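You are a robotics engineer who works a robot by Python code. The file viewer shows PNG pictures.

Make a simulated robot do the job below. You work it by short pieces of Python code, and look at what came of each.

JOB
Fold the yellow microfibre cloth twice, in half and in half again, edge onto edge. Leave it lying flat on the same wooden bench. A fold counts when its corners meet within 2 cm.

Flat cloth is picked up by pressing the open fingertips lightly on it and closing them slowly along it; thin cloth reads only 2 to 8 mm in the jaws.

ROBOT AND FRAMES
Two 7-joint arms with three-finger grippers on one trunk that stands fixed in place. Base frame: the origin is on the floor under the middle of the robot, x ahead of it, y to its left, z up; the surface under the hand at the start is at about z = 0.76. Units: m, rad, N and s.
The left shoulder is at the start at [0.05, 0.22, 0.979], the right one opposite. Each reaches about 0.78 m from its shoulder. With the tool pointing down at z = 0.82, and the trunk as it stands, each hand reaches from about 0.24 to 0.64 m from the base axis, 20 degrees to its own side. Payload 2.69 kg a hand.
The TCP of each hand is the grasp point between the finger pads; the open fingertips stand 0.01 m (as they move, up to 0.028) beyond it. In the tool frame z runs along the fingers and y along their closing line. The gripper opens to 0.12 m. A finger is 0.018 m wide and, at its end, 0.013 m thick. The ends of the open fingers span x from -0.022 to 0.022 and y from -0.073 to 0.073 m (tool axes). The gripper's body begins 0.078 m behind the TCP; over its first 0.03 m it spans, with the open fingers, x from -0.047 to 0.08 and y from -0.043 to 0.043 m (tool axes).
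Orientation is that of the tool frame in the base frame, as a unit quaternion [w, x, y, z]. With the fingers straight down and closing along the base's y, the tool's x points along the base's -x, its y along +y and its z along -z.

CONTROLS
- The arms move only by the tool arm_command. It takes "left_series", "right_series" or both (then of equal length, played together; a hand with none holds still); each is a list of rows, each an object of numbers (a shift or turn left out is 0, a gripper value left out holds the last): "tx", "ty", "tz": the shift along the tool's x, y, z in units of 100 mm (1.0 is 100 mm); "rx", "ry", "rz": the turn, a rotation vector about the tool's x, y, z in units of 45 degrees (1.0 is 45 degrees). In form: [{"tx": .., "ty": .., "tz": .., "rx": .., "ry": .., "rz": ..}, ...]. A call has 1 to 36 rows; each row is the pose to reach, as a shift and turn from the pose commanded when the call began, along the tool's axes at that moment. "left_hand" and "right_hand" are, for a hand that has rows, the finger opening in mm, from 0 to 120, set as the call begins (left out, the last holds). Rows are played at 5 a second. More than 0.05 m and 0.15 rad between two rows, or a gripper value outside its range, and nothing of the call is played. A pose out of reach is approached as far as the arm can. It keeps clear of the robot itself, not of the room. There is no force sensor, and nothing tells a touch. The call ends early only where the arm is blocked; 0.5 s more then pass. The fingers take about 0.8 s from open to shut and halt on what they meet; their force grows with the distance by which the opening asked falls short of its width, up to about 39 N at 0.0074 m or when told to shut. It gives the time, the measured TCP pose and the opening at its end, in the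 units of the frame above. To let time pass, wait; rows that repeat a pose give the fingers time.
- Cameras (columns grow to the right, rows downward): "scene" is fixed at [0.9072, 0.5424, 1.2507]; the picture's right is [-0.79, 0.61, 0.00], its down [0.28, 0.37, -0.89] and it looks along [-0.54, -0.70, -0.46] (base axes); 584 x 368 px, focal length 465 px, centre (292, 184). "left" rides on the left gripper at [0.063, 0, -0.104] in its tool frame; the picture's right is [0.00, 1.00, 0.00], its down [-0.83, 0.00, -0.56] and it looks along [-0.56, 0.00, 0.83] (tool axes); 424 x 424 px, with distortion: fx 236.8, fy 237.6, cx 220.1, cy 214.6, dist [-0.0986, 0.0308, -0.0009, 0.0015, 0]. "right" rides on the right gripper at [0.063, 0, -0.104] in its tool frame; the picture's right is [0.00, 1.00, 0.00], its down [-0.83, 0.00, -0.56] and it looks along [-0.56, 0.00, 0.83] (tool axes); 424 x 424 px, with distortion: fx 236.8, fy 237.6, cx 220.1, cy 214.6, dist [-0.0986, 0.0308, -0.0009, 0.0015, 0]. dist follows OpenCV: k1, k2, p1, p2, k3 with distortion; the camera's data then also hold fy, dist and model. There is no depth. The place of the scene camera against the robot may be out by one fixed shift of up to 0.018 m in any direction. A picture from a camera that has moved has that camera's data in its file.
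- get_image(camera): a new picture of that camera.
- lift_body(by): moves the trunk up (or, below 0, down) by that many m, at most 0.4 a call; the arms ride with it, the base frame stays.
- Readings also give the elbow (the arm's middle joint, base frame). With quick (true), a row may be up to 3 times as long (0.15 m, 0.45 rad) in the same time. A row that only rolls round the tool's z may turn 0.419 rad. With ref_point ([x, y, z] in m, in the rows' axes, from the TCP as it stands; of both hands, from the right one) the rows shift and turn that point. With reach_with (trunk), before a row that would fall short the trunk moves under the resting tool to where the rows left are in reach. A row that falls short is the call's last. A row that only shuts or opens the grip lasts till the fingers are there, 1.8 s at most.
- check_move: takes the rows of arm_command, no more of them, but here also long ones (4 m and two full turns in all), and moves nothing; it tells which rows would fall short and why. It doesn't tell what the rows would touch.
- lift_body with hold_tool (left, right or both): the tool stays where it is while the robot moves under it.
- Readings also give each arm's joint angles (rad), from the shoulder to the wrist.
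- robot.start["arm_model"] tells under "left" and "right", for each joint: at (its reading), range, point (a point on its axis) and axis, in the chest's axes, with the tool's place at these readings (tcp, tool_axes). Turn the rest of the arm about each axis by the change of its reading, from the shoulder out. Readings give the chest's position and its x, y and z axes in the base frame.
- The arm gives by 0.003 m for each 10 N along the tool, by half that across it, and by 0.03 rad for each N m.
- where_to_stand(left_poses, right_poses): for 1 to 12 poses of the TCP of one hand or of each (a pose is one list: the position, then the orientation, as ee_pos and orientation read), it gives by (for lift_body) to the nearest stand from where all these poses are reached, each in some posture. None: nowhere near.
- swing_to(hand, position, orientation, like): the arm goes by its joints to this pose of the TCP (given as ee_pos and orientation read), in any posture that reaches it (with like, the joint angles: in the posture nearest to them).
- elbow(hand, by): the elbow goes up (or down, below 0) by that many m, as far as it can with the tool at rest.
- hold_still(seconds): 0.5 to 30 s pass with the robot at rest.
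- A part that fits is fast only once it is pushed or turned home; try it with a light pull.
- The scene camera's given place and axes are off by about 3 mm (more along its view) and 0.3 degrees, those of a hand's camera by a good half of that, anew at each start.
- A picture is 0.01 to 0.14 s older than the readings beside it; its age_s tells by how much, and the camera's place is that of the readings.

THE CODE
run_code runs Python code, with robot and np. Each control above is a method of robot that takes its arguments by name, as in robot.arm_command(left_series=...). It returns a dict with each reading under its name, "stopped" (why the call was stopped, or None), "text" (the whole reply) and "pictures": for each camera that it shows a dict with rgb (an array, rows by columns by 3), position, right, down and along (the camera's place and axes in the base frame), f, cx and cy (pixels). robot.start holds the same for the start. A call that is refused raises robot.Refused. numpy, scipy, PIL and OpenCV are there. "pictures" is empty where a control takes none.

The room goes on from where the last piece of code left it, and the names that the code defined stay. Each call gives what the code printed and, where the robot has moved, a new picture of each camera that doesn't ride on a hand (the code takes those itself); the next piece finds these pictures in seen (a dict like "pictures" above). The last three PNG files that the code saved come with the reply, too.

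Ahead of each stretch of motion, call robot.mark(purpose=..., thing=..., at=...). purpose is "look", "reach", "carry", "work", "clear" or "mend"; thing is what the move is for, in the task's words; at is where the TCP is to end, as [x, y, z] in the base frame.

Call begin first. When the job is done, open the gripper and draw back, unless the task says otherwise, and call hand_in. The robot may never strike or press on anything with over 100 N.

Request:
begin()

```text
The code runs in /workdir/runs/start0.
time: 0.0
left_ee_pos: [0.3431, -0.005, 1.008]
left_orientation: [0.0, 0.001, 1.0, 0.0]
left_opening: 0.12
left_joint angles: [2.96, 0.159, 1.26, 1.518, -0.644, -1.553, 1.197]
left_elbow: [0.2277, 0.2407, 1.2101]
right_ee_pos: [0.3996, -0.41, 0.9896]
right_orientation: [0.001, 0.0, 1.0, 0.001]
right_opening: 0.1201
right_joint angles: [2.96, -0.166, -1.049, 1.442, 0.62, -1.496, -0.977]
right_elbow: [0.236, -0.1946, 1.2059]
trunk travel left (down, up): [-0.35, 0.088]
chest position: [0.0323, -0.0005, 0.9872]
chest axes: [[0.9009, 0.0002, -0.4339], [-0.0002, 1.0, 0.0], [0.4339, 0.0001, 0.9009]]
at 0 s; pictures: scene
```

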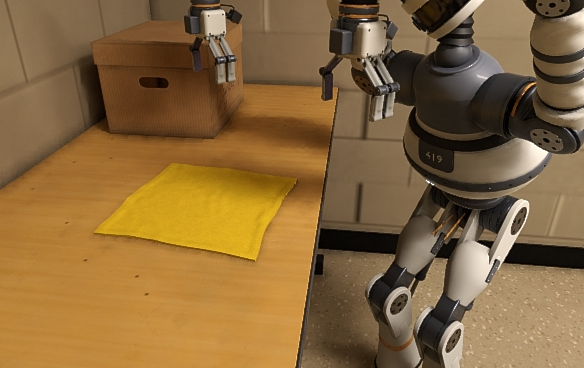

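```python
from PIL import Image
import cv2, json
print(robot.start.keys())
print({k:(v if k!='pictures' else None) for k,v in robot.start.items()})
P={}
for c in ['scene','left','right']:
    r=robot.get_image(camera=c)
    P[c]=r['pictures'][c]
    print(c,{k:v for k,v in P[c].items() if k!='rgb'})
    im=Image.fromarray(P[c]['rgb']); im.resize((im.width*2,im.height*2),Image.LANCZOS).save(f'{c}0.png')
```

```text
dict_keys(['stopped', 'text', 'time', 'left_ee_pos', 'left_orientation', 'left_opening', 'left_joint angles', 'left_elbow', 'right_ee_pos', 'right_orientation', 'right_opening', 'right_joint angles', 'right_elbow', 'trunk travel left (down, up)', 'chest position', 'chest axes', 'pictures', 'arm_model'])
{'stopped': None, 'text': 'time: 0.0\nleft_ee_pos: [0.3431, -0.005, 1.008]\nleft_orientation: [0.0, 0.001, 1.0, 0.0]\nleft_opening: 0.12\nleft_joint angles: [2.96, 0.159, 1.26, 1.518, -0.644, -1.553, 1.197]\nleft_elbow: [0.2277, 0.2407, 1.2101]\nright_ee_pos: [0.3996, -0.41, 0.9896]\nright_orientation: [0.001, 0.0, 1.0, 0.001]\nright_opening: 0.1201\nright_joint angles: [2.96, -0.166, -1.049, 1.442, 0.62, -1.496, -0.977]\nright_elbow: [0.236, -0.1946, 1.2059]\ntrunk travel left (down, up): [-0.35, 0.088]\nchest position: [0.0323, -0.0005, 0.9872]\nchest axes: [[0.9009, 0.0002, -0.4339], [-0.0002, 1.0, 0.0], [0.4339, 0.0001, 0.9009]]', 'time': 0.0, 'left_ee_pos': [0.3431, -0.005, 1.008], 'left_orientation': [0.0, 0.001, 1.0, 0.0], 'left_opening': 0.12, 'left_joint angles': [2.96, 0.159, 1.26, 1.518, -0.644, -1.553, 1.197], 'left_elbow': [0.2277, 0.2407, 1.2101], 'right_ee_pos': [0.3996, -0.41, 0.9896], 'right_orientation': [0.001, 0.0, 1.0, 0.001], 'right_opening': 0.1201, 'right_joint angles': [2.96, -0.166, -1.049, 1.442, 0.62, -1.496, -0.977], 'right_elbow':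 [0.236, -0.1946, 1.2059], 'trunk travel left (down, up)': [-0.35, 0.088], 'chest position': [0.0323, -0.0005, 0.9872], 'chest axes': [[0.9009, 0.0002, -0.4339], [-0.0002, 1.0, 0.0], [0.4339, 0.0001, 0.9009]], 'pictures': None, 'arm_model': {'left': {'at': [2.96008, 0.15882, 1.2603, 1.51844, -0.6442, -1.55387, 1.19712], 'range': [[-1.15192, 2.96706], [-0.40143, 2.56563], [-2.56563, 2.56563], [0.03491, 2.51327], [-2.86234, 2.86234], [-2.00713, 2.00713], [-3.00197, 3.00197]], 'point': [[0.02, 0.1542, 0.0], [0.02, 0.2202, 0.0], [0.0356, 0.234, 0.0848], [0.0812, 0.2397, 0.2854], [0.1147, 0.1655, 0.3251], [0.1762, -0.0046, 0.3514], [0.2001, -0.0046, 0.3019]], 'axis': [[0.0, -1.0, 0.0], [-0.9836, 0.0, 0.1806], [-0.1783, -0.1582, -0.9712], [0.9278, 0.3016, -0.2195], [-0.3365, 0.9306, -0.1437], [-0.8385, -0.3656, -0.4041], [-0.4343, 0.0004, 0.9008]], 'slides': [False, False, False, False, False, False, False], 'tcp': [0.2719, -0.0047, 0.1529], 'tool_axes': [[-0.9008, -0.0007, -0.4343], [-0.0004, 1.0, -0.0006], [0.4343, -0.0004, -0.9008]]}, 'right': {'at': [2.96008, -0.16581, -1.04842, 1.44147, 0.61959, -1.49487, -0.97704], 'range': [[-1.15192, 2.96706], [-0.40143, 2.56563], [-2.56563, 2.56563], [0.03491, 2.51327], [-2.86234, 2.86234], [-2.00713, 2.00713], [-3.00197, 3.00197]], 'point': [[0.02, -0.1542, 0.0], [0.02, -0.2202, 0.0], [0.0356, -0.2058, 0.0847], [0.0865, -0.1964, 0.2839], [0.1356, -0.2597, 0.326], [0.2334, -0.4108, 0.3581], [0.2574, -0.4108, 0.3086]], 'axis': [[0.0, -1.0, 0.0], [0.9836, 0.0, -0.1806], [0.1781, 0.165, 0.9701], [0.8376, 0.492, -0.2374], [0.5351, -0.8264, 0.1752], [-0.7458, -0.5596, -0.3615], [0.4362, 0.0, -0.8999]], 'slides': [False, False, False, False, False, False, False], 'tcp': [0.3296, -0.4108, 0.1597], 'tool_axes': [[-0.8999, -0.0001, -0.4362], [-0.0001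, 1.0, 0.0], [0.4362, 0.0, -0.8999]]}}}
scene {'position': array([0.9072, 0.5424, 1.2507]), 'right': array([-0.7916,  0.6111,  0.    ]), 'down': array([ 0.2832,  0.3668, -0.8861]), 'along': array([-0.5415, -0.7015, -0.4634]), 'f': 465.3, 'cx': 292.0, 'cy': 184.0, 'age_s': 0.121}
left {'position': array([ 0.2808, -0.0036,  1.1123]), 'right': array([ 3.1e-03,  1.0e+00, -8.0e-04]), 'down': array([ 0.8317, -0.0022,  0.5551]), 'along': array([ 0.5551, -0.0025, -0.8317]), 'f': 236.8, 'cx': 220.1, 'cy': 214.6, 'fy': 237.6, 'dist': array([-0.0986,  0.0308, -0.0009,  0.0015,  0.    ]), 'model': 'radial', 'age_s': 0.131}
right {'position': array([ 0.3349, -0.4117,  1.0925]), 'right': array([-5.1e-03,  1.0e+00,  9.0e-04]), 'down': array([0.8298, 0.0038, 0.558 ]), 'along': array([ 0.558 ,  0.0036, -0.8299]), 'f': 236.8, 'cx': 220.1, 'cy': 214.6, 'fy': 237.6, 'dist': array([-0.0986,  0.0308, -0.0009,  0.0015,  0.    ]), 'model': 'radial', 'age_s': 0.106}
at 0 s; pictures: scene0.png, left0.png, right0.png
```

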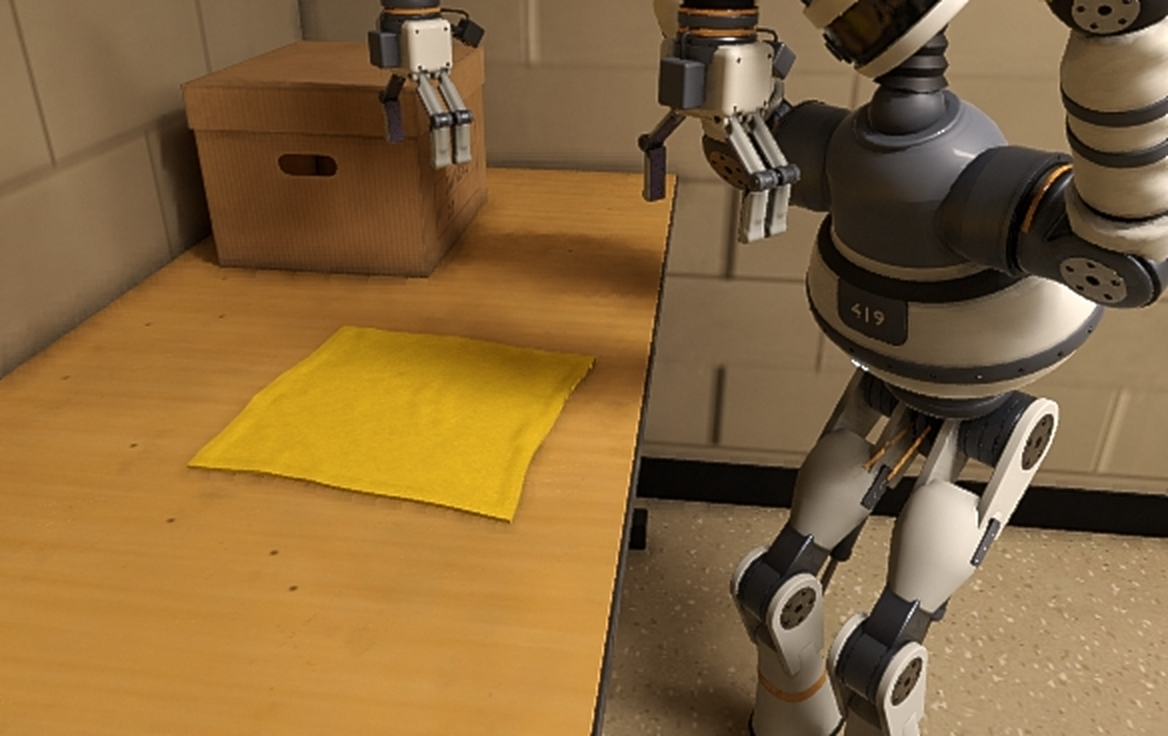

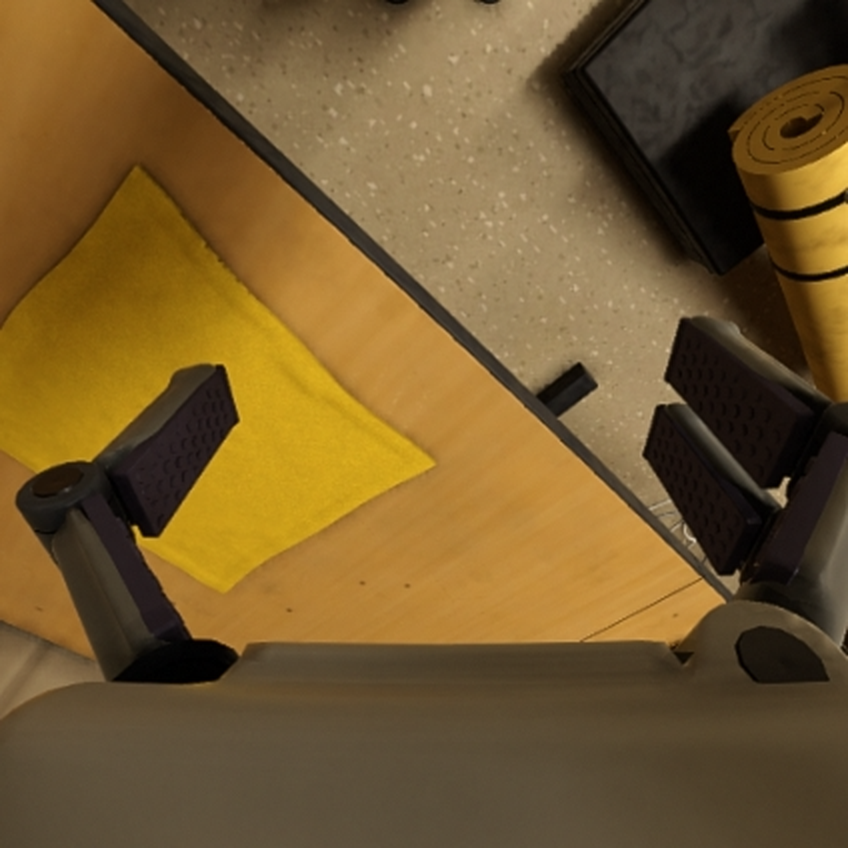

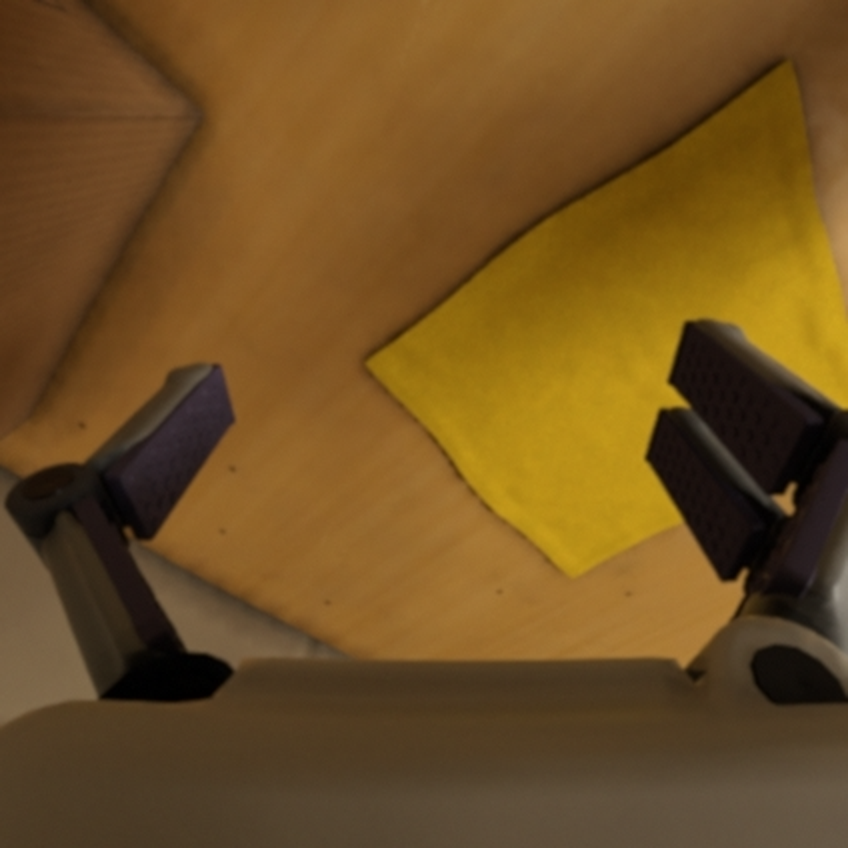

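```python
def ray(p,u,v):
    if 'dist' in p:
        K=np.array([[p['f'],0,p['cx']],[0,p['fy'],p['cy']],[0,0,1.]])
        x,y=cv2.undistortPointsIter(np.array([[[u,v]]],float),K,np.array(p['dist']),None,None,(3,100,1e-9))[0,0]
    else:
        x,y=(u-p['cx'])/p['f'],(v-p['cy'])/p['f']
    d=np.array(p['along'])+x*np.array(p['right'])+y*np.array(p['down'])
    return np.array(p['position']),d/np.linalg.norm(d)
def onz(p,u,v,z=0.76):
    o,d=ray(p,u,v); return o+d*(z-o[2])/d[2]
def proj(p,X):
    X=np.atleast_2d(X)-np.array(p['position'])
    c=np.stack([X@p['right'],X@p['down'],X@p['along']],1)
    x,y=c[:,0]/c[:,2],c[:,1]/c[:,2]
    if 'dist' in p:
        k1,k2,p1,p2,k3=p['dist']; r2=x*x+y*y; s=1+k1*r2+k2*r2*r2
        x,y=x*s+2*p1*x*y+p2*(r2+2*x*x), y*s+p1*(r2+2*y*y)+2*p2*x*y
    return np.stack([p['cx']+p['f']*x,p['cy']+p.get('fy',p['f'])*y],1)
def tri(obs):
    A=np.zeros((3,3));b=np.zeros(3);R=[]
    for p,u,v in obs:
        o,d=ray(p,u,v);M=np.eye(3)-np.outer(d,d);A+=M;b+=M@o;R.append((o,M))
    X=np.linalg.solve(A,b)
    return X,[round(float(np.linalg.norm(M@(X-o))),4) for o,M in R]
np.set_printoptions(precision=4,suppress=True)
S,L,R_=P['scene'],P['left'],P['right']
obs={'A':[(S,595/2,358/2),(L,137/2,165/2),(R_,791/2,60/2)],
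'B':[(S,511/2,521/2),(L,436/2,463/2)],
'C':[(S,188/2,465/2),(L,226/2,592/2),(R_,574/2,577/2)],
'D':[(S,343/2,326/2),(R_,365/2,363/2)]}
for k,o in obs.items():
    o=[(p,u-.25,v-.25) for p,u,v in o]
    print(k,tri(o), [onz(*a) for a in o])
    if len(o)==3: print('  hands only',tri(o[1:]))
print('bench edge',[onz(S,u/2,v/2) for u,v in [(676,176),(640,440),(592,730)]],[onz(L,u/2,v/2) for u,v in [(95,5),(455,340),(720,598)]])
print('box',[onz(S,u/2,v/2) for u,v in [(220,266),(428,276),(487,200)]],onz(R_,100,60))
```

```text
A (array([ 0.3017, -0.212 ,  0.7607]), [0.0064, 0.0027, 0.0043]) [array([ 0.308 , -0.2138,  0.76  ]), array([ 0.2991, -0.2118,  0.76  ]), array([ 0.2987, -0.2076,  0.76  ])]
  hands only (array([ 0.299 , -0.2097,  0.7635]), [0.0001, 0.0001])
B (array([ 0.5569, -0.0114,  0.7588]), [0.003, 0.003]) [array([ 0.5584, -0.0136,  0.76  ]), array([ 0.5534, -0.0092,  0.76  ])]
C (array([ 0.7516, -0.2657,  0.7615]), [0.0037, 0.0017, 0.0023]) [array([ 0.7527, -0.274 ,  0.76  ]), array([ 0.7508, -0.2656,  0.76  ]), array([ 0.7511, -0.2638,  0.76  ])]
  hands only (array([ 0.7491, -0.2645,  0.7615]), [0.0001, 0.0001])
D (array([ 0.5003, -0.4716,  0.7592]), [0.0035, 0.0035]) [array([ 0.5023, -0.4749,  0.76  ]), array([ 0.4966, -0.4694,  0.76  ])]
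bench edge [array([-0.2789, -0.7111,  0.76  ]), array([ 0.384 , -0.0446,  0.76  ]), array([0.6411, 0.2063, 0.76  ])] [array([ 0.2158, -0.2082,  0.76  ]), array([0.4308, 0.0074, 0.76  ]), array([0.7678, 0.3409, 0.76  ])]
box [array([ 0.555 , -0.7715,  0.76  ]), array([ 0.3369, -0.5547,  0.76  ]), array([ 0.0823, -0.8021,  0.76  ])] [ 0.3317 -0.559   0.76  ]
at 0 s; pictures: none, as the robot has not moved
```

```python
from scipy.spatial.transform import Rotation as Rot, Slerp
def ortho(p,x0=0.2,x1=0.85,y0=-0.6,y1=0.1,z=0.762,res=0.0008,grid=True):
    xs=np.arange(x1,x0,-res); ys=np.arange(y1,y0,-res)
    X,Y=np.meshgrid(xs,ys,indexing='ij')
    pts=np.stack([X.ravel(),Y.ravel(),np.full(X.size,z)],1)
    uv=proj(p,pts).astype(np.float32)
    dep=(pts-p['position'])@p['along']
    rr=np.linalg.norm(pts-p['position'],axis=1)
    uv[dep/rr<0.5]=-10
    im=cv2.remap(p['rgb'],uv[:,0].reshape(X.shape),uv[:,1].reshape(X.shape),cv2.INTER_CUBIC)
    if grid:
        for gx in np.arange(np.ceil(x0*20)/20,x1,0.05):
            r=int((x1-gx)/res); cv2.line(im,(0,r),(12,r),(255,255,255),1); cv2.putText(im,f'{gx:.2f}',(14,r+4),0,0.4,(255,255,255),1)
            for gy in np.arange(np.ceil(y0*20)/20,y1,0.05):
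                cv2.circle(im,(int((y1-gy)/res),r),1,(0,0,255),-1)
        for gy in np.arange(np.ceil(y0*20)/20,y1,0.05):
            c=int((y1-gy)/res); cv2.putText(im,f'{gy:.2f}',(c-16,12),0,0.4,(255,255,255),1)
    return im
Image.fromarray(ortho(S)).save('o_s.png')
Image.fromarray(S['rgb'][140:280,80:310]).resize((1380,840),Image.LANCZOS).save('z.png')
def q_of(Rm):
    x,y,z,w=Rot.from_matrix(Rm).as_quat(); return [float(w),float(x),float(y),float(z)]
def R_of(q): return Rot.from_quat([q[1],q[2],q[3],q[0]]).as_matrix()
R0=np.array([[-1,0,0],[0,1,0],[0,0,-1.]])
def Rz(a): return Rot.from_euler('z',a,degrees=True).as_matrix()
def Rax(ax,a): 
    ax=np.array(ax,float); return Rot.from_rotvec(ax/np.linalg.norm(ax)*np.radians(a)).as_matrix()
def pose(p,Rm): return [float(v) for v in p]+q_of(Rm)
for name,hand,p in [('C','right',[0.725,-0.262,0.785]),('B','left',[0.55,-0.035,0.785]),('A','left',[0.325,-0.215,0.785]),('D','right',[0.50,-0.445,0.785]),('mDC','right',[0.61,-0.35,0.785]),('mAD','left',[0.41,-0.33,0.785]),('mid','left',[0.525,-0.238,0.785]),('mBC','left',[0.64,-0.15,0.785])]:
    for tilt in [0,15,30]:
        sh=np.array([0.05,0.22 if hand=='left' else -0.22]); d=np.array(p[:2])-sh; d/=np.linalg.norm(d)
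        Rm=Rax([d[1],-d[0],0],tilt)@Rz(38)@R0
        try:
            r=robot.where_to_stand(**{hand+'_poses':[pose(p,Rm)]})
            print(name,hand,tilt,Rm[:,2],r['text'])
        except Exception as e: print(name,e)
```

```text
C right 0 [ 0.  0. -1.] by: None
C right 15 [ 0.2583 -0.0161 -0.9659] by: None
C right 30 [ 0.499  -0.0311 -0.866 ] by: None
B left 0 [ 0.  0. -1.] by: None
B left 15 [ 0.2306 -0.1176 -0.9659] by: 0.0
B left 30 [ 0.4454 -0.2272 -0.866 ] by: 0.0
A left 0 [ 0.  0. -1.] by: None
A left 15 [ 0.1383 -0.2188 -0.9659] by: None
A left 30 [ 0.2672 -0.4226 -0.866 ] by: 0.0
D right 0 [ 0.  0. -1.] by: 0.0
D right 15 [ 0.2315 -0.1157 -0.9659] by: 0.0
D right 30 [ 0.4472 -0.2236 -0.866 ] by: 0.0
mDC right 0 [ 0.  0. -1.] by: None
mDC right 15 [ 0.2521 -0.0585 -0.9659] by: 0.0
mDC right 30 [ 0.487  -0.1131 -0.866 ] by: -0.1
mAD left 0 [ 0.  0. -1.] by: None
mAD left 15 [ 0.1417 -0.2166 -0.9659] by: None
mAD left 30 [ 0.2738 -0.4184 -0.866 ] by: None
mid left 0 [ 0.  0. -1.] by: None
mid left 15 [ 0.1863 -0.1796 -0.9659] by: None
mid left 30 [ 0.3599 -0.3471 -0.866 ] by: None
mBC left 0 [ 0.  0. -1.] by: None
mBC left 15 [ 0.2193 -0.1375 -0.9659] by: None
mBC left 30 [ 0.4236 -0.2656 -0.866 ] by: None
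at 0 s; pictures: scene, o_s.png, z.png
```

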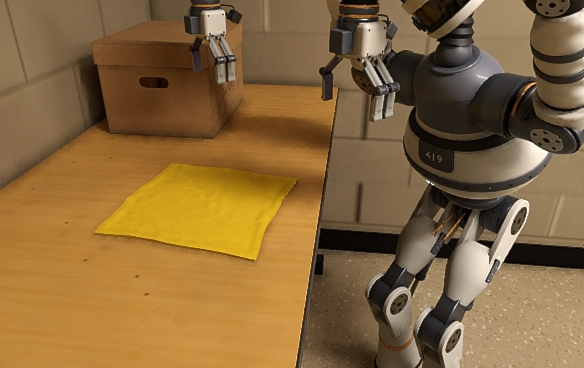

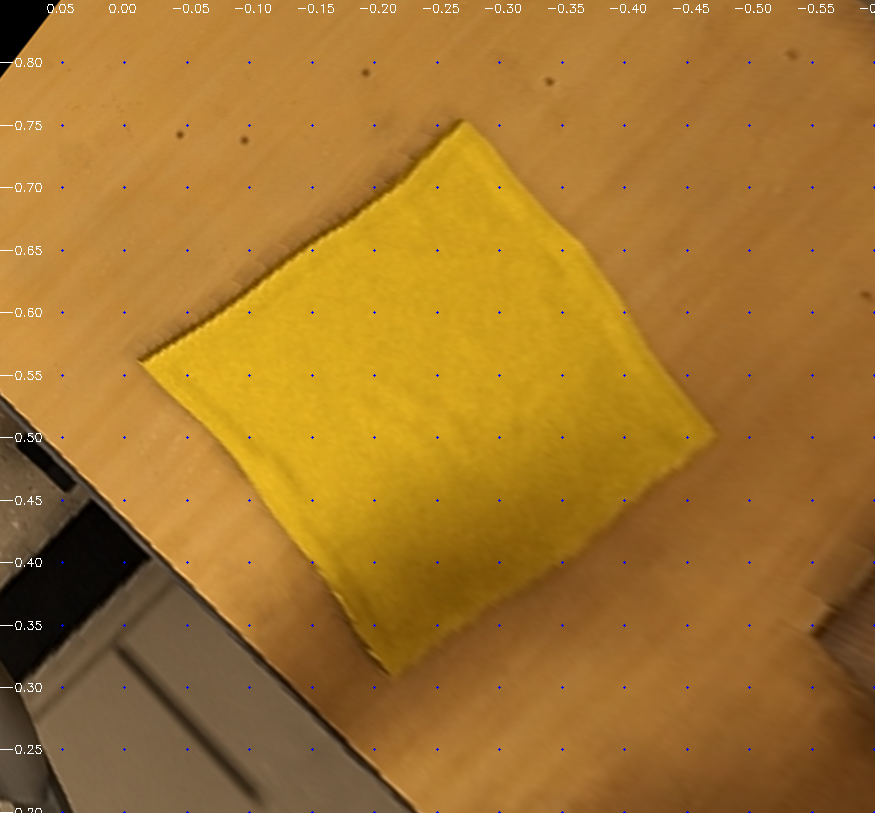

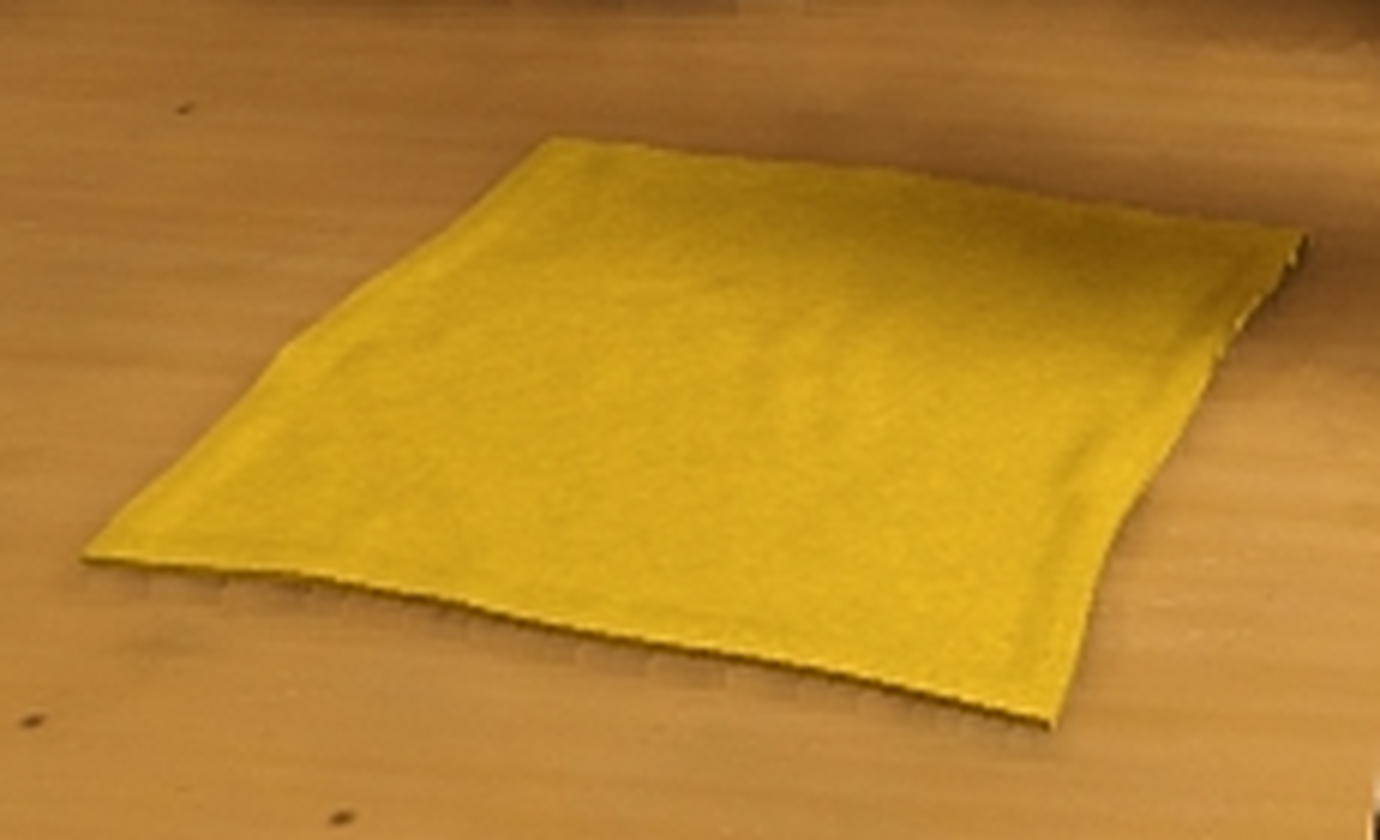

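```python
from scipy.optimize import least_squares
AM=robot.start['arm_model']
state=dict(robot.start)
def fk(hand,q,st=None,full=False):
    st=st or state
    m=AM[hand]; T=np.eye(3); t=np.zeros(3); pts=[]
    for i in range(7):
        a=np.array(m['axis'][i]);a/=np.linalg.norm(a); p=np.array(m['point'][i])
        pts.append(T@p+t)
        Ri=Rot.from_rotvec(a*(q[i]-m['at'][i])).as_matrix()
        t=T@(p-Ri@p)+t; T=T@Ri
    Cx=np.array(st['chest axes']).T; cp=np.array(st['chest position'])
    pos=Cx@(T@np.array(m['tcp'])+t)+cp; Rm=Cx@T@np.array(m['tool_axes']).T
    if full: return pos,Rm,[Cx@p+cp for p in pts]
    return pos,Rm
for h in ['left','right']:
    print(fk(h,state[h+'_joint angles'],full=True))
def rows_to(hand,poses,st=None):
    st=st or state
    p0=np.array(st[hand+'_ee_pos']);Rm0=R_of(st[hand+'_orientation'])
    out=[]
    for p,Rm in poses:
        t=Rm0.T@(np.array(p)-p0)*10; r=Rot.from_matrix(Rm0.T@Rm).as_rotvec()/(np.pi/4)
        out.append(dict(tx=float(t[0]),ty=float(t[1]),tz=float(t[2]),rx=float(r[0]),ry=float(r[1]),rz=float(r[2])))
    return out
def tiltR(hand,p,tilt,yaw):
    sh=np.array([0.05,0.22 if hand=='left' else -0.22]); d=np.array(p[:2])-sh; d/=np.linalg.norm(d)
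    return Rax([d[1],-d[0],0],tilt)@Rz(yaw)@R0
for name,hand,p,tilt,yaw in [('C','right',[0.725,-0.262,0.785],0,38),('C','right',[0.725,-0.262,0.785],30,0),('C','right',[0.725,-0.262,0.785],45,0),('C','right',[0.725,-0.262,0.785],55,0),('B','left',[0.55,-0.035,0.785],0,38),('A','left',[0.325,-0.215,0.785],0,38),('A','left',[0.325,-0.215,0.785],0,-52),('A','left',[0.325,-0.215,0.785],15,-52),('A','right',[0.325,-0.215,0.785],0,38),('B','right',[0.55,-0.035,0.785],0,38)]:
    r=robot.check_move(**{hand+'_series':rows_to(hand,[(p,tiltR(hand,p,tilt,yaw))])})
    print(name,hand,tilt,yaw,r['text'])
```

```text
(array([ 0.3438, -0.0053,  1.007 ]), array([[-1.    , -0.0013,  0.0005],
       [-0.0014,  1.    , -0.0016],
       [-0.0005, -0.0015, -1.    ]]), [array([0.0503, 0.1537, 0.9785]), array([0.0503, 0.2197, 0.9785]), array([0.1011, 0.2335, 1.0481]), array([0.2293, 0.2393, 1.2091]), array([0.2767, 0.1651, 1.2303]), array([ 0.3437, -0.0049,  1.2274]), array([ 0.3437, -0.005 ,  1.1724])])
(array([ 0.3984, -0.4111,  0.988 ]), array([[-1.    ,  0.0004,  0.002 ],
       [ 0.0004,  1.    ,  0.001 ],
       [-0.002 ,  0.0011, -1.    ]]), [array([ 0.0503, -0.1547,  0.9785]), array([ 0.0504, -0.2207,  0.9785]), array([ 0.1012, -0.2063,  1.0481]), array([ 0.2335, -0.1968,  1.2054]), array([ 0.2959, -0.2601,  1.222 ]), array([ 0.3979, -0.4113,  1.2085]), array([ 0.398 , -0.4112,  1.1535])])
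C right 0 38 right hand would fall short: row 1 (row 1: the arm is stretched; short by 0.165 m and 0.279 rad; no clear posture reaches the last pose from here; with reach_with the robot looks for a place from which the rows are in reach)
C right 30 0 every row is in reach
C right 45 0 every row is in reach
C right 55 0 every row is in reach
B left 0 38 every row is in reach
A left 0 38 left hand would fall short: row 1 (row 1: the arm would meet the robot's body; short by 0.064 m and 0.14 rad; no clear posture reaches the last pose from here; it does with the tool turned by [-0.419, -0.332, 0.0] rad about the base axes; with reach_with the robot looks for a place from which the rows are in reach)
A left 0 -52 left hand would fall short: row 1 (row 1: the arm would meet the robot's body; short by 0.063 m and 0.175 rad; no clear posture reaches the last pose from here; it does with the tool turned by [-0.209, -0.157, 0.0] rad about the base axes; with reach_with the robot looks for a place from which the rows are in reach)
A left 15 -52 every row is in reach
A right 0 38 right hand would fall short: row 1 (row 1: the arm would meet the robot's body; short by 0.228 m and 0.506 rad; another posture of the arm reaches the last pose; with reach_with the robot looks for a place from which the rows are in reach)
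B right 0 38 right hand would fall short: row 1 (row 1: the arm would meet the robot's body; short by 0.385 m and 0.559 rad; another posture of the arm reaches the last pose; with reach_with the robot looks for a place from which the rows are in reach)
at 0 s; pictures: scene
```

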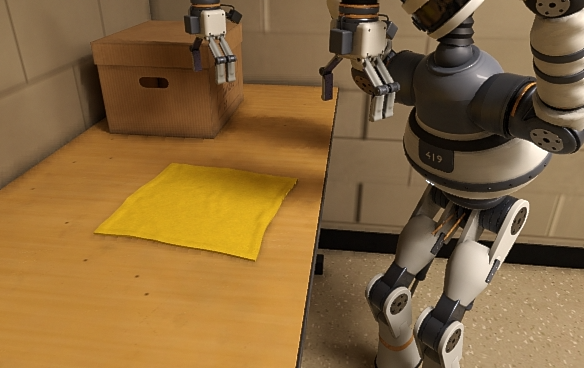

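```python
es=np.array([1,1,0])/np.sqrt(2); et=np.array([1,-1,0])/np.sqrt(2); ez=np.array([0,0,1.])
def W(s,t,z): return es*s+et*(t+0.424/np.sqrt(2))+ez*z
def ST(p): return np.array([np.dot(p[:2],es[:2]),np.dot(p[:2],et[:2])-0.424/np.sqrt(2)])
def Rt(yaw,tilt):
    # tilt>0: fingers point toward the tool's -x heading
    return Rz(yaw)@Rax([0,-1,0],tilt)@R0
print(Rt(-52,20)[:,2])
def chk(Lp=None,Rp=None):
    kw={}
    if Lp: kw['left_series']=rows_to('left',Lp)
    if Rp: kw['right_series']=rows_to('right',Rp)
    return robot.check_move(**kw)['text']
for tl,tr in [(20,0),(20,-20),(20,-35),(15,-45)]:
  Lp=[([0.53,-0.03,0.87],Rt(-52,0)),([0.539,-0.039,0.788],Rt(-52,0)),([0.524,-0.051,0.788],Rt(-52,0)),(W(.33,.07,.88),Rt(-48,0)),(W(.33,.02,.99),Rt(-45,0)),(W(.33,.03,.94),Rt(-45,0)),(W(.33,.11,.90),Rt(-45,8)),(W(.32,.19,.81),Rt(-45,tl))]
  Rp=[([0.33,-0.21,0.87],Rt(-52,0)),([0.331,-0.202,0.788],Rt(-52,0)),([0.346,-0.19,0.788],Rt(-52,0)),(W(.105,.05,.88),Rt(-48,0)),(W(.105,.02,.99),Rt(-45,0)),(W(.105,.03,.94),Rt(-45,0)),(W(.105,.11,.90),Rt(-45,tr/2)),(W(.095,.19,.81),Rt(-45,tr))]
  print(tl,tr,chk(Lp,Rp))
print(chk(Lp,None))
```

```text
[ 0.2106 -0.2695 -0.9397]
20 0 right hand would fall short: row 1, 2, 3, 4, 5, 6, 7, 8 (row 1: the arm would meet the robot's body; short by 0.191 m and 0.716 rad; another posture of the arm reaches the last pose; with reach_with the robot looks for a place from which the rows are in reach)
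20 -20 right hand would fall short: row 1, 2, 3, 4, 5, 6, 7, 8 (row 1: the arm would meet the robot's body; short by 0.191 m and 0.716 rad; another posture of the arm reaches the last pose; with reach_with the robot looks for a place from which the rows are in reach)
20 -35 right hand would fall short: row 1, 2, 3, 4, 5, 6, 7, 8 (row 1: the arm would meet the robot's body; short by 0.191 m and 0.716 rad; another posture of the arm reaches the last pose; with reach_with the robot looks for a place from which the rows are in reach)
15 -45 left hand would fall short: row 8 (row 8: the arm would meet the robot's body; short by 0.031 m and 0.035 rad; no clear posture reaches the last pose from here; it does with the tool turned by [-0.192, -0.192, 0.0] rad about the base axes; with reach_with the robot looks for a place from which the rows are in reach)
right hand would fall short: row 1, 2, 3, 4, 5, 6, 7, 8 (row 1: the arm would meet the robot's body; short by 0.191 m and 0.716 rad; another posture of the arm reaches the last pose; with reach_with the robot looks for a place from which the rows are in reach)
left hand would fall short: row 8 (row 8: the arm would meet the robot's body; short by 0.027 m and 0.035 rad; no clear posture reaches the last pose from here; it does with the tool turned by [-0.192, -0.192, 0.0] rad about the base axes; with reach_with the robot looks for a place from which the rows are in reach)
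at 0 s; pictures: scene
```

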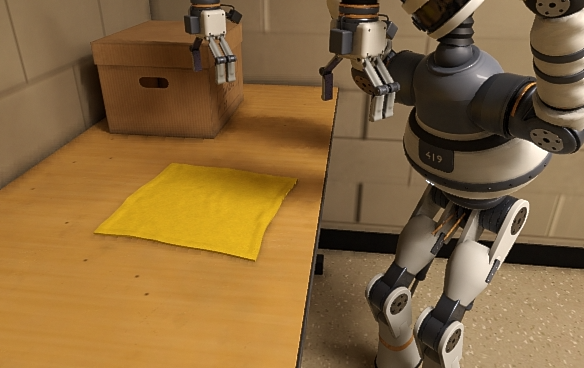

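```python
def ik(hand,p,Rm,q0,st=None,w=0.002):
    rg=np.array(AM[hand]['range']); q0=np.clip(q0,rg[:,0]+1e-3,rg[:,1]-1e-3)
    def f(q):
        a,b=fk(hand,q,st); return np.r_[a-p,0.3*Rot.from_matrix(b@Rm.T).as_rotvec(),w*(q-q0)]
    s=least_squares(f,q0,bounds=(rg[:,0],rg[:,1]),max_nfev=80)
    return s.x,np.linalg.norm(s.fun[:6])
rng=np.random.default_rng(0)
rg=np.array(AM['right']['range'])
sol=[]
for i in range(60):
    q,e=ik('right',np.array([0.331,-0.202,0.788]),Rt(-52,0),rng.uniform(rg[:,0],rg[:,1]))
    if e<1e-3: sol.append((q,fk('right',q,full=True)[2][3]))
for q,el in sorted(sol,key=lambda a:a[0][0]): print(q.round(2),el.round(3))
p0=np.array(state['right_ee_pos']);p1=np.array([0.33,-0.21,0.87])
for yaw in [0,-52,38,128]:
    print(yaw,chk(None,[(p0+(p1-p0)*k/8,Rt(yaw*k/8,0)) for k in range(1,9)]))
print(chk(None,[([0.42,-0.41,0.85],Rt(-52,0)),([0.42,-0.3,0.85],Rt(-52,0)),([0.42,-0.25,0.82],Rt(-52,0)),([0.33,-0.21,0.80],Rt(-52,0))]))
```

```text
[-1.1   2.14 -1.47  2.29 -1.49 -1.65  2.2 ] [ 0.23  -0.452  0.984]
[-0.64  2.18 -2.    2.29 -1.38 -1.38  2.16] [ 0.222 -0.445  1.055]
[-0.53  2.21 -2.13  2.29 -1.35 -1.3   2.15] [ 0.22  -0.439  1.074]
[-0.18  2.45 -2.57  2.29 -1.16 -0.96  2.02] [ 0.208 -0.394  1.153]
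[ 1.52  0.87  2.28  2.29 -1.62 -2.01  2.21] [ 0.238 -0.429  0.896]
[ 1.52  0.87  2.28  2.29  1.52  2.01 -0.94] [ 0.238 -0.43   0.896]
[ 1.52  0.87  2.28  2.29  1.52  2.01 -0.94] [ 0.238 -0.43   0.896]
[ 1.54  0.89  2.25  2.29 -1.61 -1.98  2.21] [ 0.237 -0.432  0.902]
[ 1.73  0.96  2.02  2.29  1.59  1.84 -0.93] [ 0.235 -0.444  0.937]
[ 1.77  0.97  1.98  2.29  1.6   1.82 -0.93] [ 0.234 -0.445  0.942]
[ 1.88  0.99  1.86  2.29  1.62  1.75 -0.94] [ 0.232 -0.449  0.96 ]
[ 1.9   0.99  1.83  2.29 -1.52 -1.73  2.2 ] [ 0.232 -0.449  0.964]
[ 2.02  1.01  1.69  2.29  1.65  1.66 -0.94] [ 0.23  -0.451  0.983]
[ 2.17  1.01  1.52  2.29 -1.46 -1.58  2.19] [ 0.228 -0.452  1.004]
[ 2.19  1.01  1.5   2.29 -1.46 -1.57  2.19] [ 0.228 -0.452  1.006]
[ 2.2   1.01  1.49  2.29 -1.45 -1.56  2.19] [ 0.227 -0.452  1.009]
[ 2.31  1.    1.36  2.29  1.71  1.5  -0.96] [ 0.226 -0.45   1.025]
[ 2.38  0.99  1.28  2.29  1.73  1.46 -0.97] [ 0.224 -0.449  1.035]
[ 2.51  0.96  1.13  2.29  1.76  1.37 -0.98] [ 0.222 -0.445  1.056]
[ 2.64  0.92  0.98  2.29  1.8   1.28 -1.  ] [ 0.219 -0.437  1.08 ]
[ 2.69  0.9   0.92  2.29  1.82  1.24 -1.01] [ 0.218 -0.434  1.088]
[ 2.72  0.88  0.88  2.29  1.83  1.21 -1.02] [ 0.217 -0.431  1.096]
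[ 2.84  0.8   0.74  2.29  1.89  1.1  -1.05] [ 0.213 -0.417  1.121]
[ 2.97  0.68  0.56  2.29 -1.16 -0.95  2.02] [ 0.208 -0.392  1.156]
[ 2.97  0.68  0.56  2.29 -1.16 -0.95  2.02] [ 0.208 -0.392  1.156]
[ 2.97  0.68  0.56  2.29  1.99  0.95 -1.12] [ 0.208 -0.392  1.156]
[ 2.97  0.68  0.56  2.29 -1.16 -0.95  2.02] [ 0.208 -0.392  1.156]
[ 2.97  0.68  0.56  2.29  1.99  0.95 -1.13] [ 0.208 -0.392  1.156]
[ 2.97  0.68  0.56  2.29 -1.16 -0.95  2.02] [ 0.208 -0.392  1.156]
[ 2.97  0.68  0.56  2.29 -1.16 -0.95  2.02] [ 0.208 -0.392  1.156]
0 right hand would fall short: row 2, 3, 4, 5, 6, 7, 8 (row 2: the arm would meet the robot's body; short by 0.009 m and 0.0 rad; another posture of the arm reaches the last pose; with reach_with the robot looks for a place from which the rows are in reach)
-52 right hand would fall short: row 2, 3, 4, 5, 6, 7, 8 (row 2: the arm would meet the robot's body; short by 0.009 m and 0.035 rad; another posture of the arm reaches the last pose; with reach_with the robot looks for a place from which the rows are in reach)
38 right hand would fall short: row 2, 3, 4, 5, 6, 7, 8 (row 2: the arm would meet the robot's body; short by 0.009 m and 0.017 rad; another posture of the arm reaches the last pose; with reach_with the robot looks for a place from which the rows are in reach)
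128 right hand would fall short: row 2, 3, 4, 5, 6, 7, 8 (row 2: the arm would meet the robot's body; short by 0.008 m and 0.07 rad; another posture of the arm reaches the last pose; with reach_with the robot looks for a place from which the rows are in reach)
right hand would fall short: row 2, 3, 4 (row 2: the arm would meet the robot's body; short by 0.011 m and 0.0 rad; another posture of the arm reaches the last pose; with reach_with the robot looks for a place from which the rows are in reach)
at 0 s; pictures: scene
```

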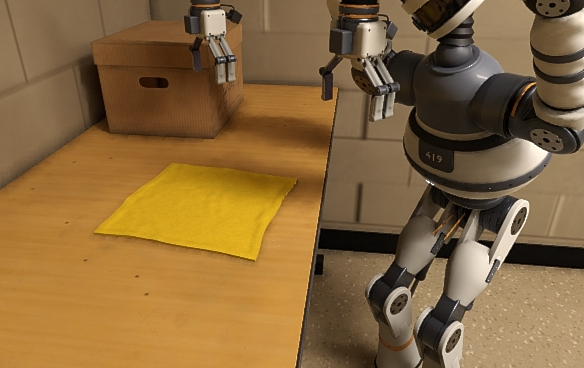

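```python
qs=np.array(state['right_joint angles'])
for zz in [0.88]:
  for seed in ([2.6,0.9,1.0,2.2,-1.33,-1.3,2.1],[2.95,0.6,0.55,2.2,-1.1,-0.95,2.0]):
    q1,e=ik('right',np.array([0.325,-0.205,zz]),Rt(-52,0),np.array(seed))
    print('goal',q1.round(2),e)
    for k in np.linspace(0,1,9):
        p,Rm,pts=fk('right',qs+(q1-qs)*k,full=True)
        print('  tcp',p.round(3),'st',ST(p).round(3),'z',Rm[:,2].round(2),'elbow',pts[3].round(3),'wrist',pts[5].round(3))
q=np.array([2.6,0.9,1.0,2.2,-1.33,-1.3,2.1])
for nm,p,Rm in [('pick',[0.346,-0.19,0.788],Rt(-52,0)),('up',W(.105,.02,.99),Rt(-45,0)),('place',W(.095,.19,.81),Rt(-45,-20)),('mid',W(.2,.15,.9),Rt(-90,0)),('pick2',W(.34,.11,.79),Rt(-135,0)),('mid2',W(.2,.11,.93),Rt(-135,-20)),('place2',W(.05,.11,.81),Rt(-135,-40))]:
    q,e=ik('right',np.array(p),Rm,q); pts=fk('right',q,full=True)[2]
    print(nm,q.round(2),round(e,4),'z',Rm[:,2].round(2),'el',pts[3].round(3),'wr',pts[5].round(3))
# box top
print('box top',[onz(S,u/2,v/2,z).round(3) for z in (1.0,1.03,1.06) for u,v in [(183,86)]])
```

```text
goal [ 2.81  0.94  1.14  2.22 -1.08 -1.5   2.06] 7.500240998432516e-06
  tcp [ 0.398 -0.411  0.988] st [-0.009  0.273] z [ 0.  0. -1.] elbow [ 0.233 -0.197  1.205] wrist [ 0.398 -0.411  1.209]
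  tcp [ 0.36  -0.378  0.908] st [-0.013  0.222] z [-0.28  0.18 -0.94] elbow [ 0.243 -0.233  1.199] wrist [ 0.42  -0.419  1.116]
  tcp [ 0.319 -0.337  0.86 ] st [-0.013  0.164] z [-0.51  0.27 -0.81] elbow [ 0.248 -0.267  1.189] wrist [ 0.432 -0.397  1.039]
  tcp [ 0.283 -0.3    0.836] st [-0.011  0.112] z [-0.68  0.25 -0.69] elbow [ 0.25  -0.299  1.178] wrist [ 0.434 -0.354  0.988]
  tcp [ 0.26  -0.271  0.827] st [-0.008  0.076] z [-0.76  0.14 -0.63] elbow [ 0.247 -0.33   1.165] wrist [ 0.428 -0.303  0.967]
  tcp [ 0.253 -0.251  0.825] st [0.002 0.057] z [-0.73  0.02 -0.68] elbow [ 0.24  -0.36   1.152] wrist [ 0.415 -0.255  0.975]
  tcp [ 0.264 -0.234  0.83 ] st [0.021 0.052] z [-0.59 -0.06 -0.8 ] elbow [ 0.229 -0.388  1.138] wrist [ 0.395 -0.22   1.006]
  tcp [ 0.29  -0.218  0.845] st [0.051 0.059] z [-0.34 -0.07 -0.94] elbow [ 0.214 -0.416  1.123] wrist [ 0.365 -0.203  1.052]
  tcp [ 0.325 -0.205  0.88 ] st [0.085 0.075] z [-0. -0. -1.] elbow [ 0.194 -0.441  1.106] wrist [ 0.325 -0.205  1.1  ]
goal [ 2.97  0.89  0.95  2.22 -1.02 -1.4   2.01] 1.8527854101653356e-05
  tcp [ 0.398 -0.411  0.988] st [-0.009  0.273] z [ 0.  0. -1.] elbow [ 0.233 -0.197  1.205] wrist [ 0.398 -0.411  1.209]
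  tcp [ 0.361 -0.385  0.917] st [-0.017  0.228] z [-0.24  0.17 -0.96] elbow [ 0.238 -0.231  1.203] wrist [ 0.415 -0.422  1.128]
  tcp [ 0.324 -0.35   0.871] st [-0.018  0.177] z [-0.45  0.25 -0.86] elbow [ 0.24  -0.264  1.198] wrist [ 0.424 -0.405  1.06 ]
  tcp [ 0.293 -0.315  0.846] st [-0.016  0.13 ] z [-0.61  0.24 -0.76] elbow [ 0.238 -0.295  1.191] wrist [ 0.427 -0.369  1.012]
  tcp [ 0.272 -0.287  0.834] st [-0.011  0.096] z [-0.69  0.16 -0.71] elbow [ 0.233 -0.325  1.182] wrist [ 0.423 -0.323  0.99 ]
  tcp [ 0.265 -0.264  0.83 ] st [0.    0.074] z [-0.67  0.05 -0.74] elbow [ 0.225 -0.353  1.172] wrist [ 0.412 -0.276  0.994]
  tcp [ 0.273 -0.244  0.834] st [0.02  0.066] z [-0.55 -0.03 -0.84] elbow [ 0.214 -0.381  1.161] wrist [ 0.393 -0.238  1.018]
  tcp [ 0.295 -0.224  0.848] st [0.05  0.067] z [-0.32 -0.05 -0.95] elbow [ 0.199 -0.407  1.148] wrist [ 0.364 -0.213  1.057]
  tcp [ 0.325 -0.205  0.88 ] st [0.085 0.075] z [-0. -0. -1.] elbow [ 0.182 -0.432  1.133] wrist [ 0.325 -0.205  1.1  ]
pick [ 2.6   0.86  1.02  2.23 -1.33 -1.28  2.14] 0.0 z [ 0.  0. -1.] el [ 0.233 -0.425  1.08 ] wr [ 0.346 -0.19   1.008]
up [ 2.94  0.74  1.36  2.01 -0.78 -1.68  2.03] 0.0 z [ 0.  0. -1.] el [ 0.196 -0.396  1.161] wr [ 0.3   -0.152  1.21 ]
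place [ 2.44  0.98  1.11  1.59 -1.   -1.55  1.31] 0.0 z [-0.24  0.24 -0.94] el [ 0.224 -0.448  1.041] wr [ 0.467 -0.332  1.017]
mid [ 2.7   0.57  1.05  1.58 -1.01 -1.48  2.4 ] 0.0 z [ 0.  0. -1.] el [ 0.259 -0.358  1.13 ] wr [ 0.46  -0.177  1.12 ]
pick2 [ 2.51 -0.04  0.65  1.07 -0.6  -1.16  3.  ] 0.0 z [ 0.  0. -1.] el [ 0.316 -0.191  1.096] wr [ 0.53  -0.049  1.01 ]
mid2 [ 2.97  0.67  0.8   1.77 -0.79 -1.08  3.  ] 0.0397 z [ 0.24  0.24 -0.94] el [ 0.207 -0.385  1.163] wr [ 0.418 -0.218  1.136]
place2 [ 2.02  1.82  1.57  2.51 -1.47 -0.88  3.  ] 0.0065 z [ 0.45  0.45 -0.77] el [ 0.005 -0.51   0.979] wr [ 0.23  -0.361  0.979]
box top [array([ 0.539, -0.842,  1.   ]), array([ 0.583, -0.676,  1.03 ]), array([ 0.627, -0.51 ,  1.06 ])]
at 0 s; pictures: none, as the robot has not moved
```

```python
for s in [0.26,0.32]:
  for t in [0.15,0.17,0.19,0.21]:
    out=[]
    for tl in [0,5,10,15,20,25,30]:
        Lp=[([0.53,-0.03,0.87],Rt(-52,0)),(W(s,.03,.94),Rt(-45,0)),(W(s,.10,.90),Rt(-45,tl/2)),(W(s,t,.81),Rt(-45,tl))]
        ok='every' in chk(Lp,None)
        w=robot.where_to_stand(left_poses=[pose(W(s,t,.81),Rt(-45,tl))])['text']
        out.append((tl,ok,w[4:]))
    print(s,t,out)
for seed in ([2.6,0.9,1.0,2.2,-1.33,-1.3,2.1],[2.6,0.9,1.0,2.2,1.8,1.3,-1.0]):
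    q1,e=ik('right',np.array([0.335,-0.21,0.93]),Rt(-52,0),np.array(seed))
    print('goal',q1.round(2),e)
    for k in np.linspace(0,1,9):
        p,Rm,pts=fk('right',qs+(q1-qs)*k,full=True)
        print('  tcp',p.round(3),'st',ST(p).round(3),'z',Rm[:,2].round(2),'elbow',pts[3].round(3),'wrist',pts[5].round(3))
```

```text
0.26 0.15 [(0, False, 'None'), (5, False, 'None'), (10, True, 'None'), (15, True, '0.0'), (20, True, '0.0'), (25, True, '0.0'), (30, True, '0.0')]
0.26 0.17 [(0, False, 'None'), (5, False, 'None'), (10, False, 'None'), (15, True, 'None'), (20, True, '0.0'), (25, True, '0.0'), (30, True, '0.0')]
0.26 0.19 [(0, False, 'None'), (5, False, 'None'), (10, False, 'None'), (15, False, 'None'), (20, True, 'None'), (25, True, '0.0'), (30, True, '0.0')]
0.26 0.21 [(0, False, 'None'), (5, False, 'None'), (10, False, 'None'), (15, False, 'None'), (20, False, 'None'), (25, True, 'None'), (30, True, '0.0')]
0.32 0.15 [(0, False, 'None'), (5, False, 'None'), (10, True, 'None'), (15, True, '0.0'), (20, True, '0.0'), (25, True, '0.0'), (30, True, '0.0')]
0.32 0.17 [(0, False, 'None'), (5, False, 'None'), (10, False, 'None'), (15, True, 'None'), (20, True, '0.0'), (25, True, '0.0'), (30, True, '0.0')]
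0.32 0.19 [(0, False, 'None'), (5, False, 'None'), (10, False, 'None'), (15, False, 'None'), (20, True, 'None'), (25, True, '0.0'), (30, True, '0.0')]
0.32 0.21 [(0, False, 'None'), (5, False, 'None'), (10, False, 'None'), (15, False, 'None'), (20, False, 'None'), (25, True, 'None'), (30, True, '-0.1')]
goal [ 2.87  0.92  1.2   2.08 -0.98 -1.62  1.99] 1.1243984145041191e-05
  tcp [ 0.398 -0.411  0.988] st [-0.009  0.273] z [ 0.  0. -1.] elbow [ 0.233 -0.197  1.205] wrist [ 0.398 -0.411  1.209]
  tcp [ 0.366 -0.373  0.914] st [-0.005  0.223] z [-0.26  0.19 -0.95] elbow [ 0.241 -0.231  1.2  ] wrist [ 0.423 -0.416  1.123]
  tcp [ 0.331 -0.329  0.871] st [0.002 0.167] z [-0.49  0.29 -0.82] elbow [ 0.245 -0.264  1.192] wrist [ 0.439 -0.392  1.053]
  tcp [ 0.301 -0.289  0.853] st [0.008 0.118] z [-0.65  0.27 -0.71] elbow [ 0.246 -0.295  1.183] wrist [ 0.445 -0.349  1.009]
  tcp [ 0.282 -0.26   0.849] st [0.015 0.083] z [-0.73  0.17 -0.66] elbow [ 0.242 -0.325  1.173] wrist [ 0.443 -0.298  0.994]
  tcp [ 0.276 -0.24   0.854] st [0.026 0.065] z [-0.71  0.05 -0.7 ] elbow [ 0.235 -0.354  1.162] wrist [ 0.432 -0.252  1.009]
  tcp [ 0.285 -0.225  0.866] st [0.042 0.061] z [-0.58 -0.03 -0.82] elbow [ 0.224 -0.382  1.15 ] wrist [ 0.412 -0.218  1.046]
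  tcp [ 0.306 -0.215  0.89 ] st [0.065 0.069] z [-0.33 -0.05 -0.94] elbow [ 0.208 -0.409  1.137] wrist [ 0.38  -0.204  1.097]
  tcp [ 0.335 -0.21   0.93 ] st [0.088 0.086] z [ 0. -0. -1.] elbow [ 0.189 -0.435  1.121] wrist [ 0.335 -0.21   1.15 ]
goal [ 2.87  0.92  1.2   2.08  2.16  1.63 -1.15] 1.171894614102794e-05
  tcp [ 0.398 -0.411  0.988] st [-0.009  0.273] z [ 0.  0. -1.] elbow [ 0.233 -0.197  1.205] wrist [ 0.398 -0.411  1.209]
  tcp [ 0.485 -0.39   0.912] st [0.067 0.319] z [ 0.28  0.12 -0.95] elbow [ 0.241 -0.231  1.2  ] wrist [ 0.424 -0.416  1.122]
  tcp [ 0.551 -0.352  0.867] st [0.141 0.339] z [ 0.51  0.18 -0.84] elbow [ 0.246 -0.264  1.192] wrist [ 0.439 -0.392  1.052]
  tcp [ 0.588 -0.315  0.843] st [0.193 0.338] z [ 0.65  0.15 -0.75] elbow [ 0.246 -0.295  1.183] wrist [ 0.445 -0.348  1.008]
  tcp [ 0.59  -0.281  0.83 ] st [0.219 0.316] z [ 0.67  0.08 -0.74] elbow [ 0.243 -0.325  1.173] wrist [ 0.443 -0.298  0.993]
  tcp [ 0.559 -0.245  0.828] st [0.222 0.269] z [ 0.58  0.03 -0.82] elbow [ 0.235 -0.354  1.161] wrist [ 0.433 -0.251  1.008]
  tcp [ 0.5   -0.212  0.844] st [0.204 0.204] z [ 0.4   0.03 -0.92] elbow [ 0.224 -0.382  1.149] wrist [ 0.412 -0.218  1.046]
  tcp [ 0.421 -0.195  0.881] st [0.16  0.136] z [ 0.19  0.04 -0.98] elbow [ 0.209 -0.41   1.136] wrist [ 0.38  -0.204  1.097]
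  tcp [ 0.335 -0.21   0.93 ] st [0.088 0.086] z [ 0. -0. -1.] elbow [ 0.189 -0.436  1.12 ] wrist [ 0.335 -0.21   1.15 ]
at 0 s; pictures: scene
```

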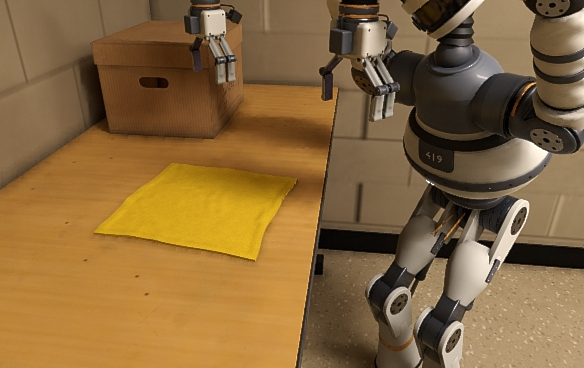

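```python
def upd(r):
    global state
    for k,v in r.items():
        if k not in('pictures','text'): state[k]=v
    return r
def snap(cams=('left','right'),tag='',scale=2):
    out={}
    for c in cams:
        r=robot.get_image(camera=c); out[c]=r['pictures'][c]
        im=Image.fromarray(out[c]['rgb']); im.resize((im.width*scale,im.height*scale),Image.LANCZOS).save(f'{c}{tag}.png')
    return out
pR=np.array([0.331,-0.202,0.92])
q1,e=ik('right',pR,Rt(-52,0),np.array([2.6,0.9,1.0,2.2,-1.33,-1.3,2.1]))
robot.mark(purpose='reach',thing='near right corner of the yellow cloth',at=[0.331,-0.202,0.788])
r=upd(robot.swing_to(hand='right',position=pR.tolist(),orientation=q_of(Rt(-52,0)),like=q1.tolist()))
print(r['text'])
P1=snap(('right',),'1')
```

```text
time: 3.4
left_ee_pos: [0.3431, -0.005, 1.0079]
left_orientation: [0.0, 0.0, 1.0, 0.0]
left_opening: 0.12
left_joint angles: [2.958, 0.159, 1.26, 1.52, -0.644, -1.552, 1.197]
left_elbow: [0.2277, 0.2407, 1.2101]
right_ee_pos: [0.3322, -0.2013, 0.9204]
right_orientation: [0.002, 0.44, 0.898, 0.0]
right_opening: 0.1201
right_joint angles: [2.829, 0.909, 1.225, 2.117, -1.005, -1.602, 2.04]
right_elbow: [0.1941, -0.4334, 1.1161]
trunk travel left (down, up): [-0.35, 0.088]
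chest position: [0.0322, -0.0005, 0.9875]
chest axes: [[0.9012, 0.0, -0.4333], [0.0, 1.0, 0.0], [0.4333, 0.0, 0.9012]]
at 3 s; pictures: scene, right1.png
```

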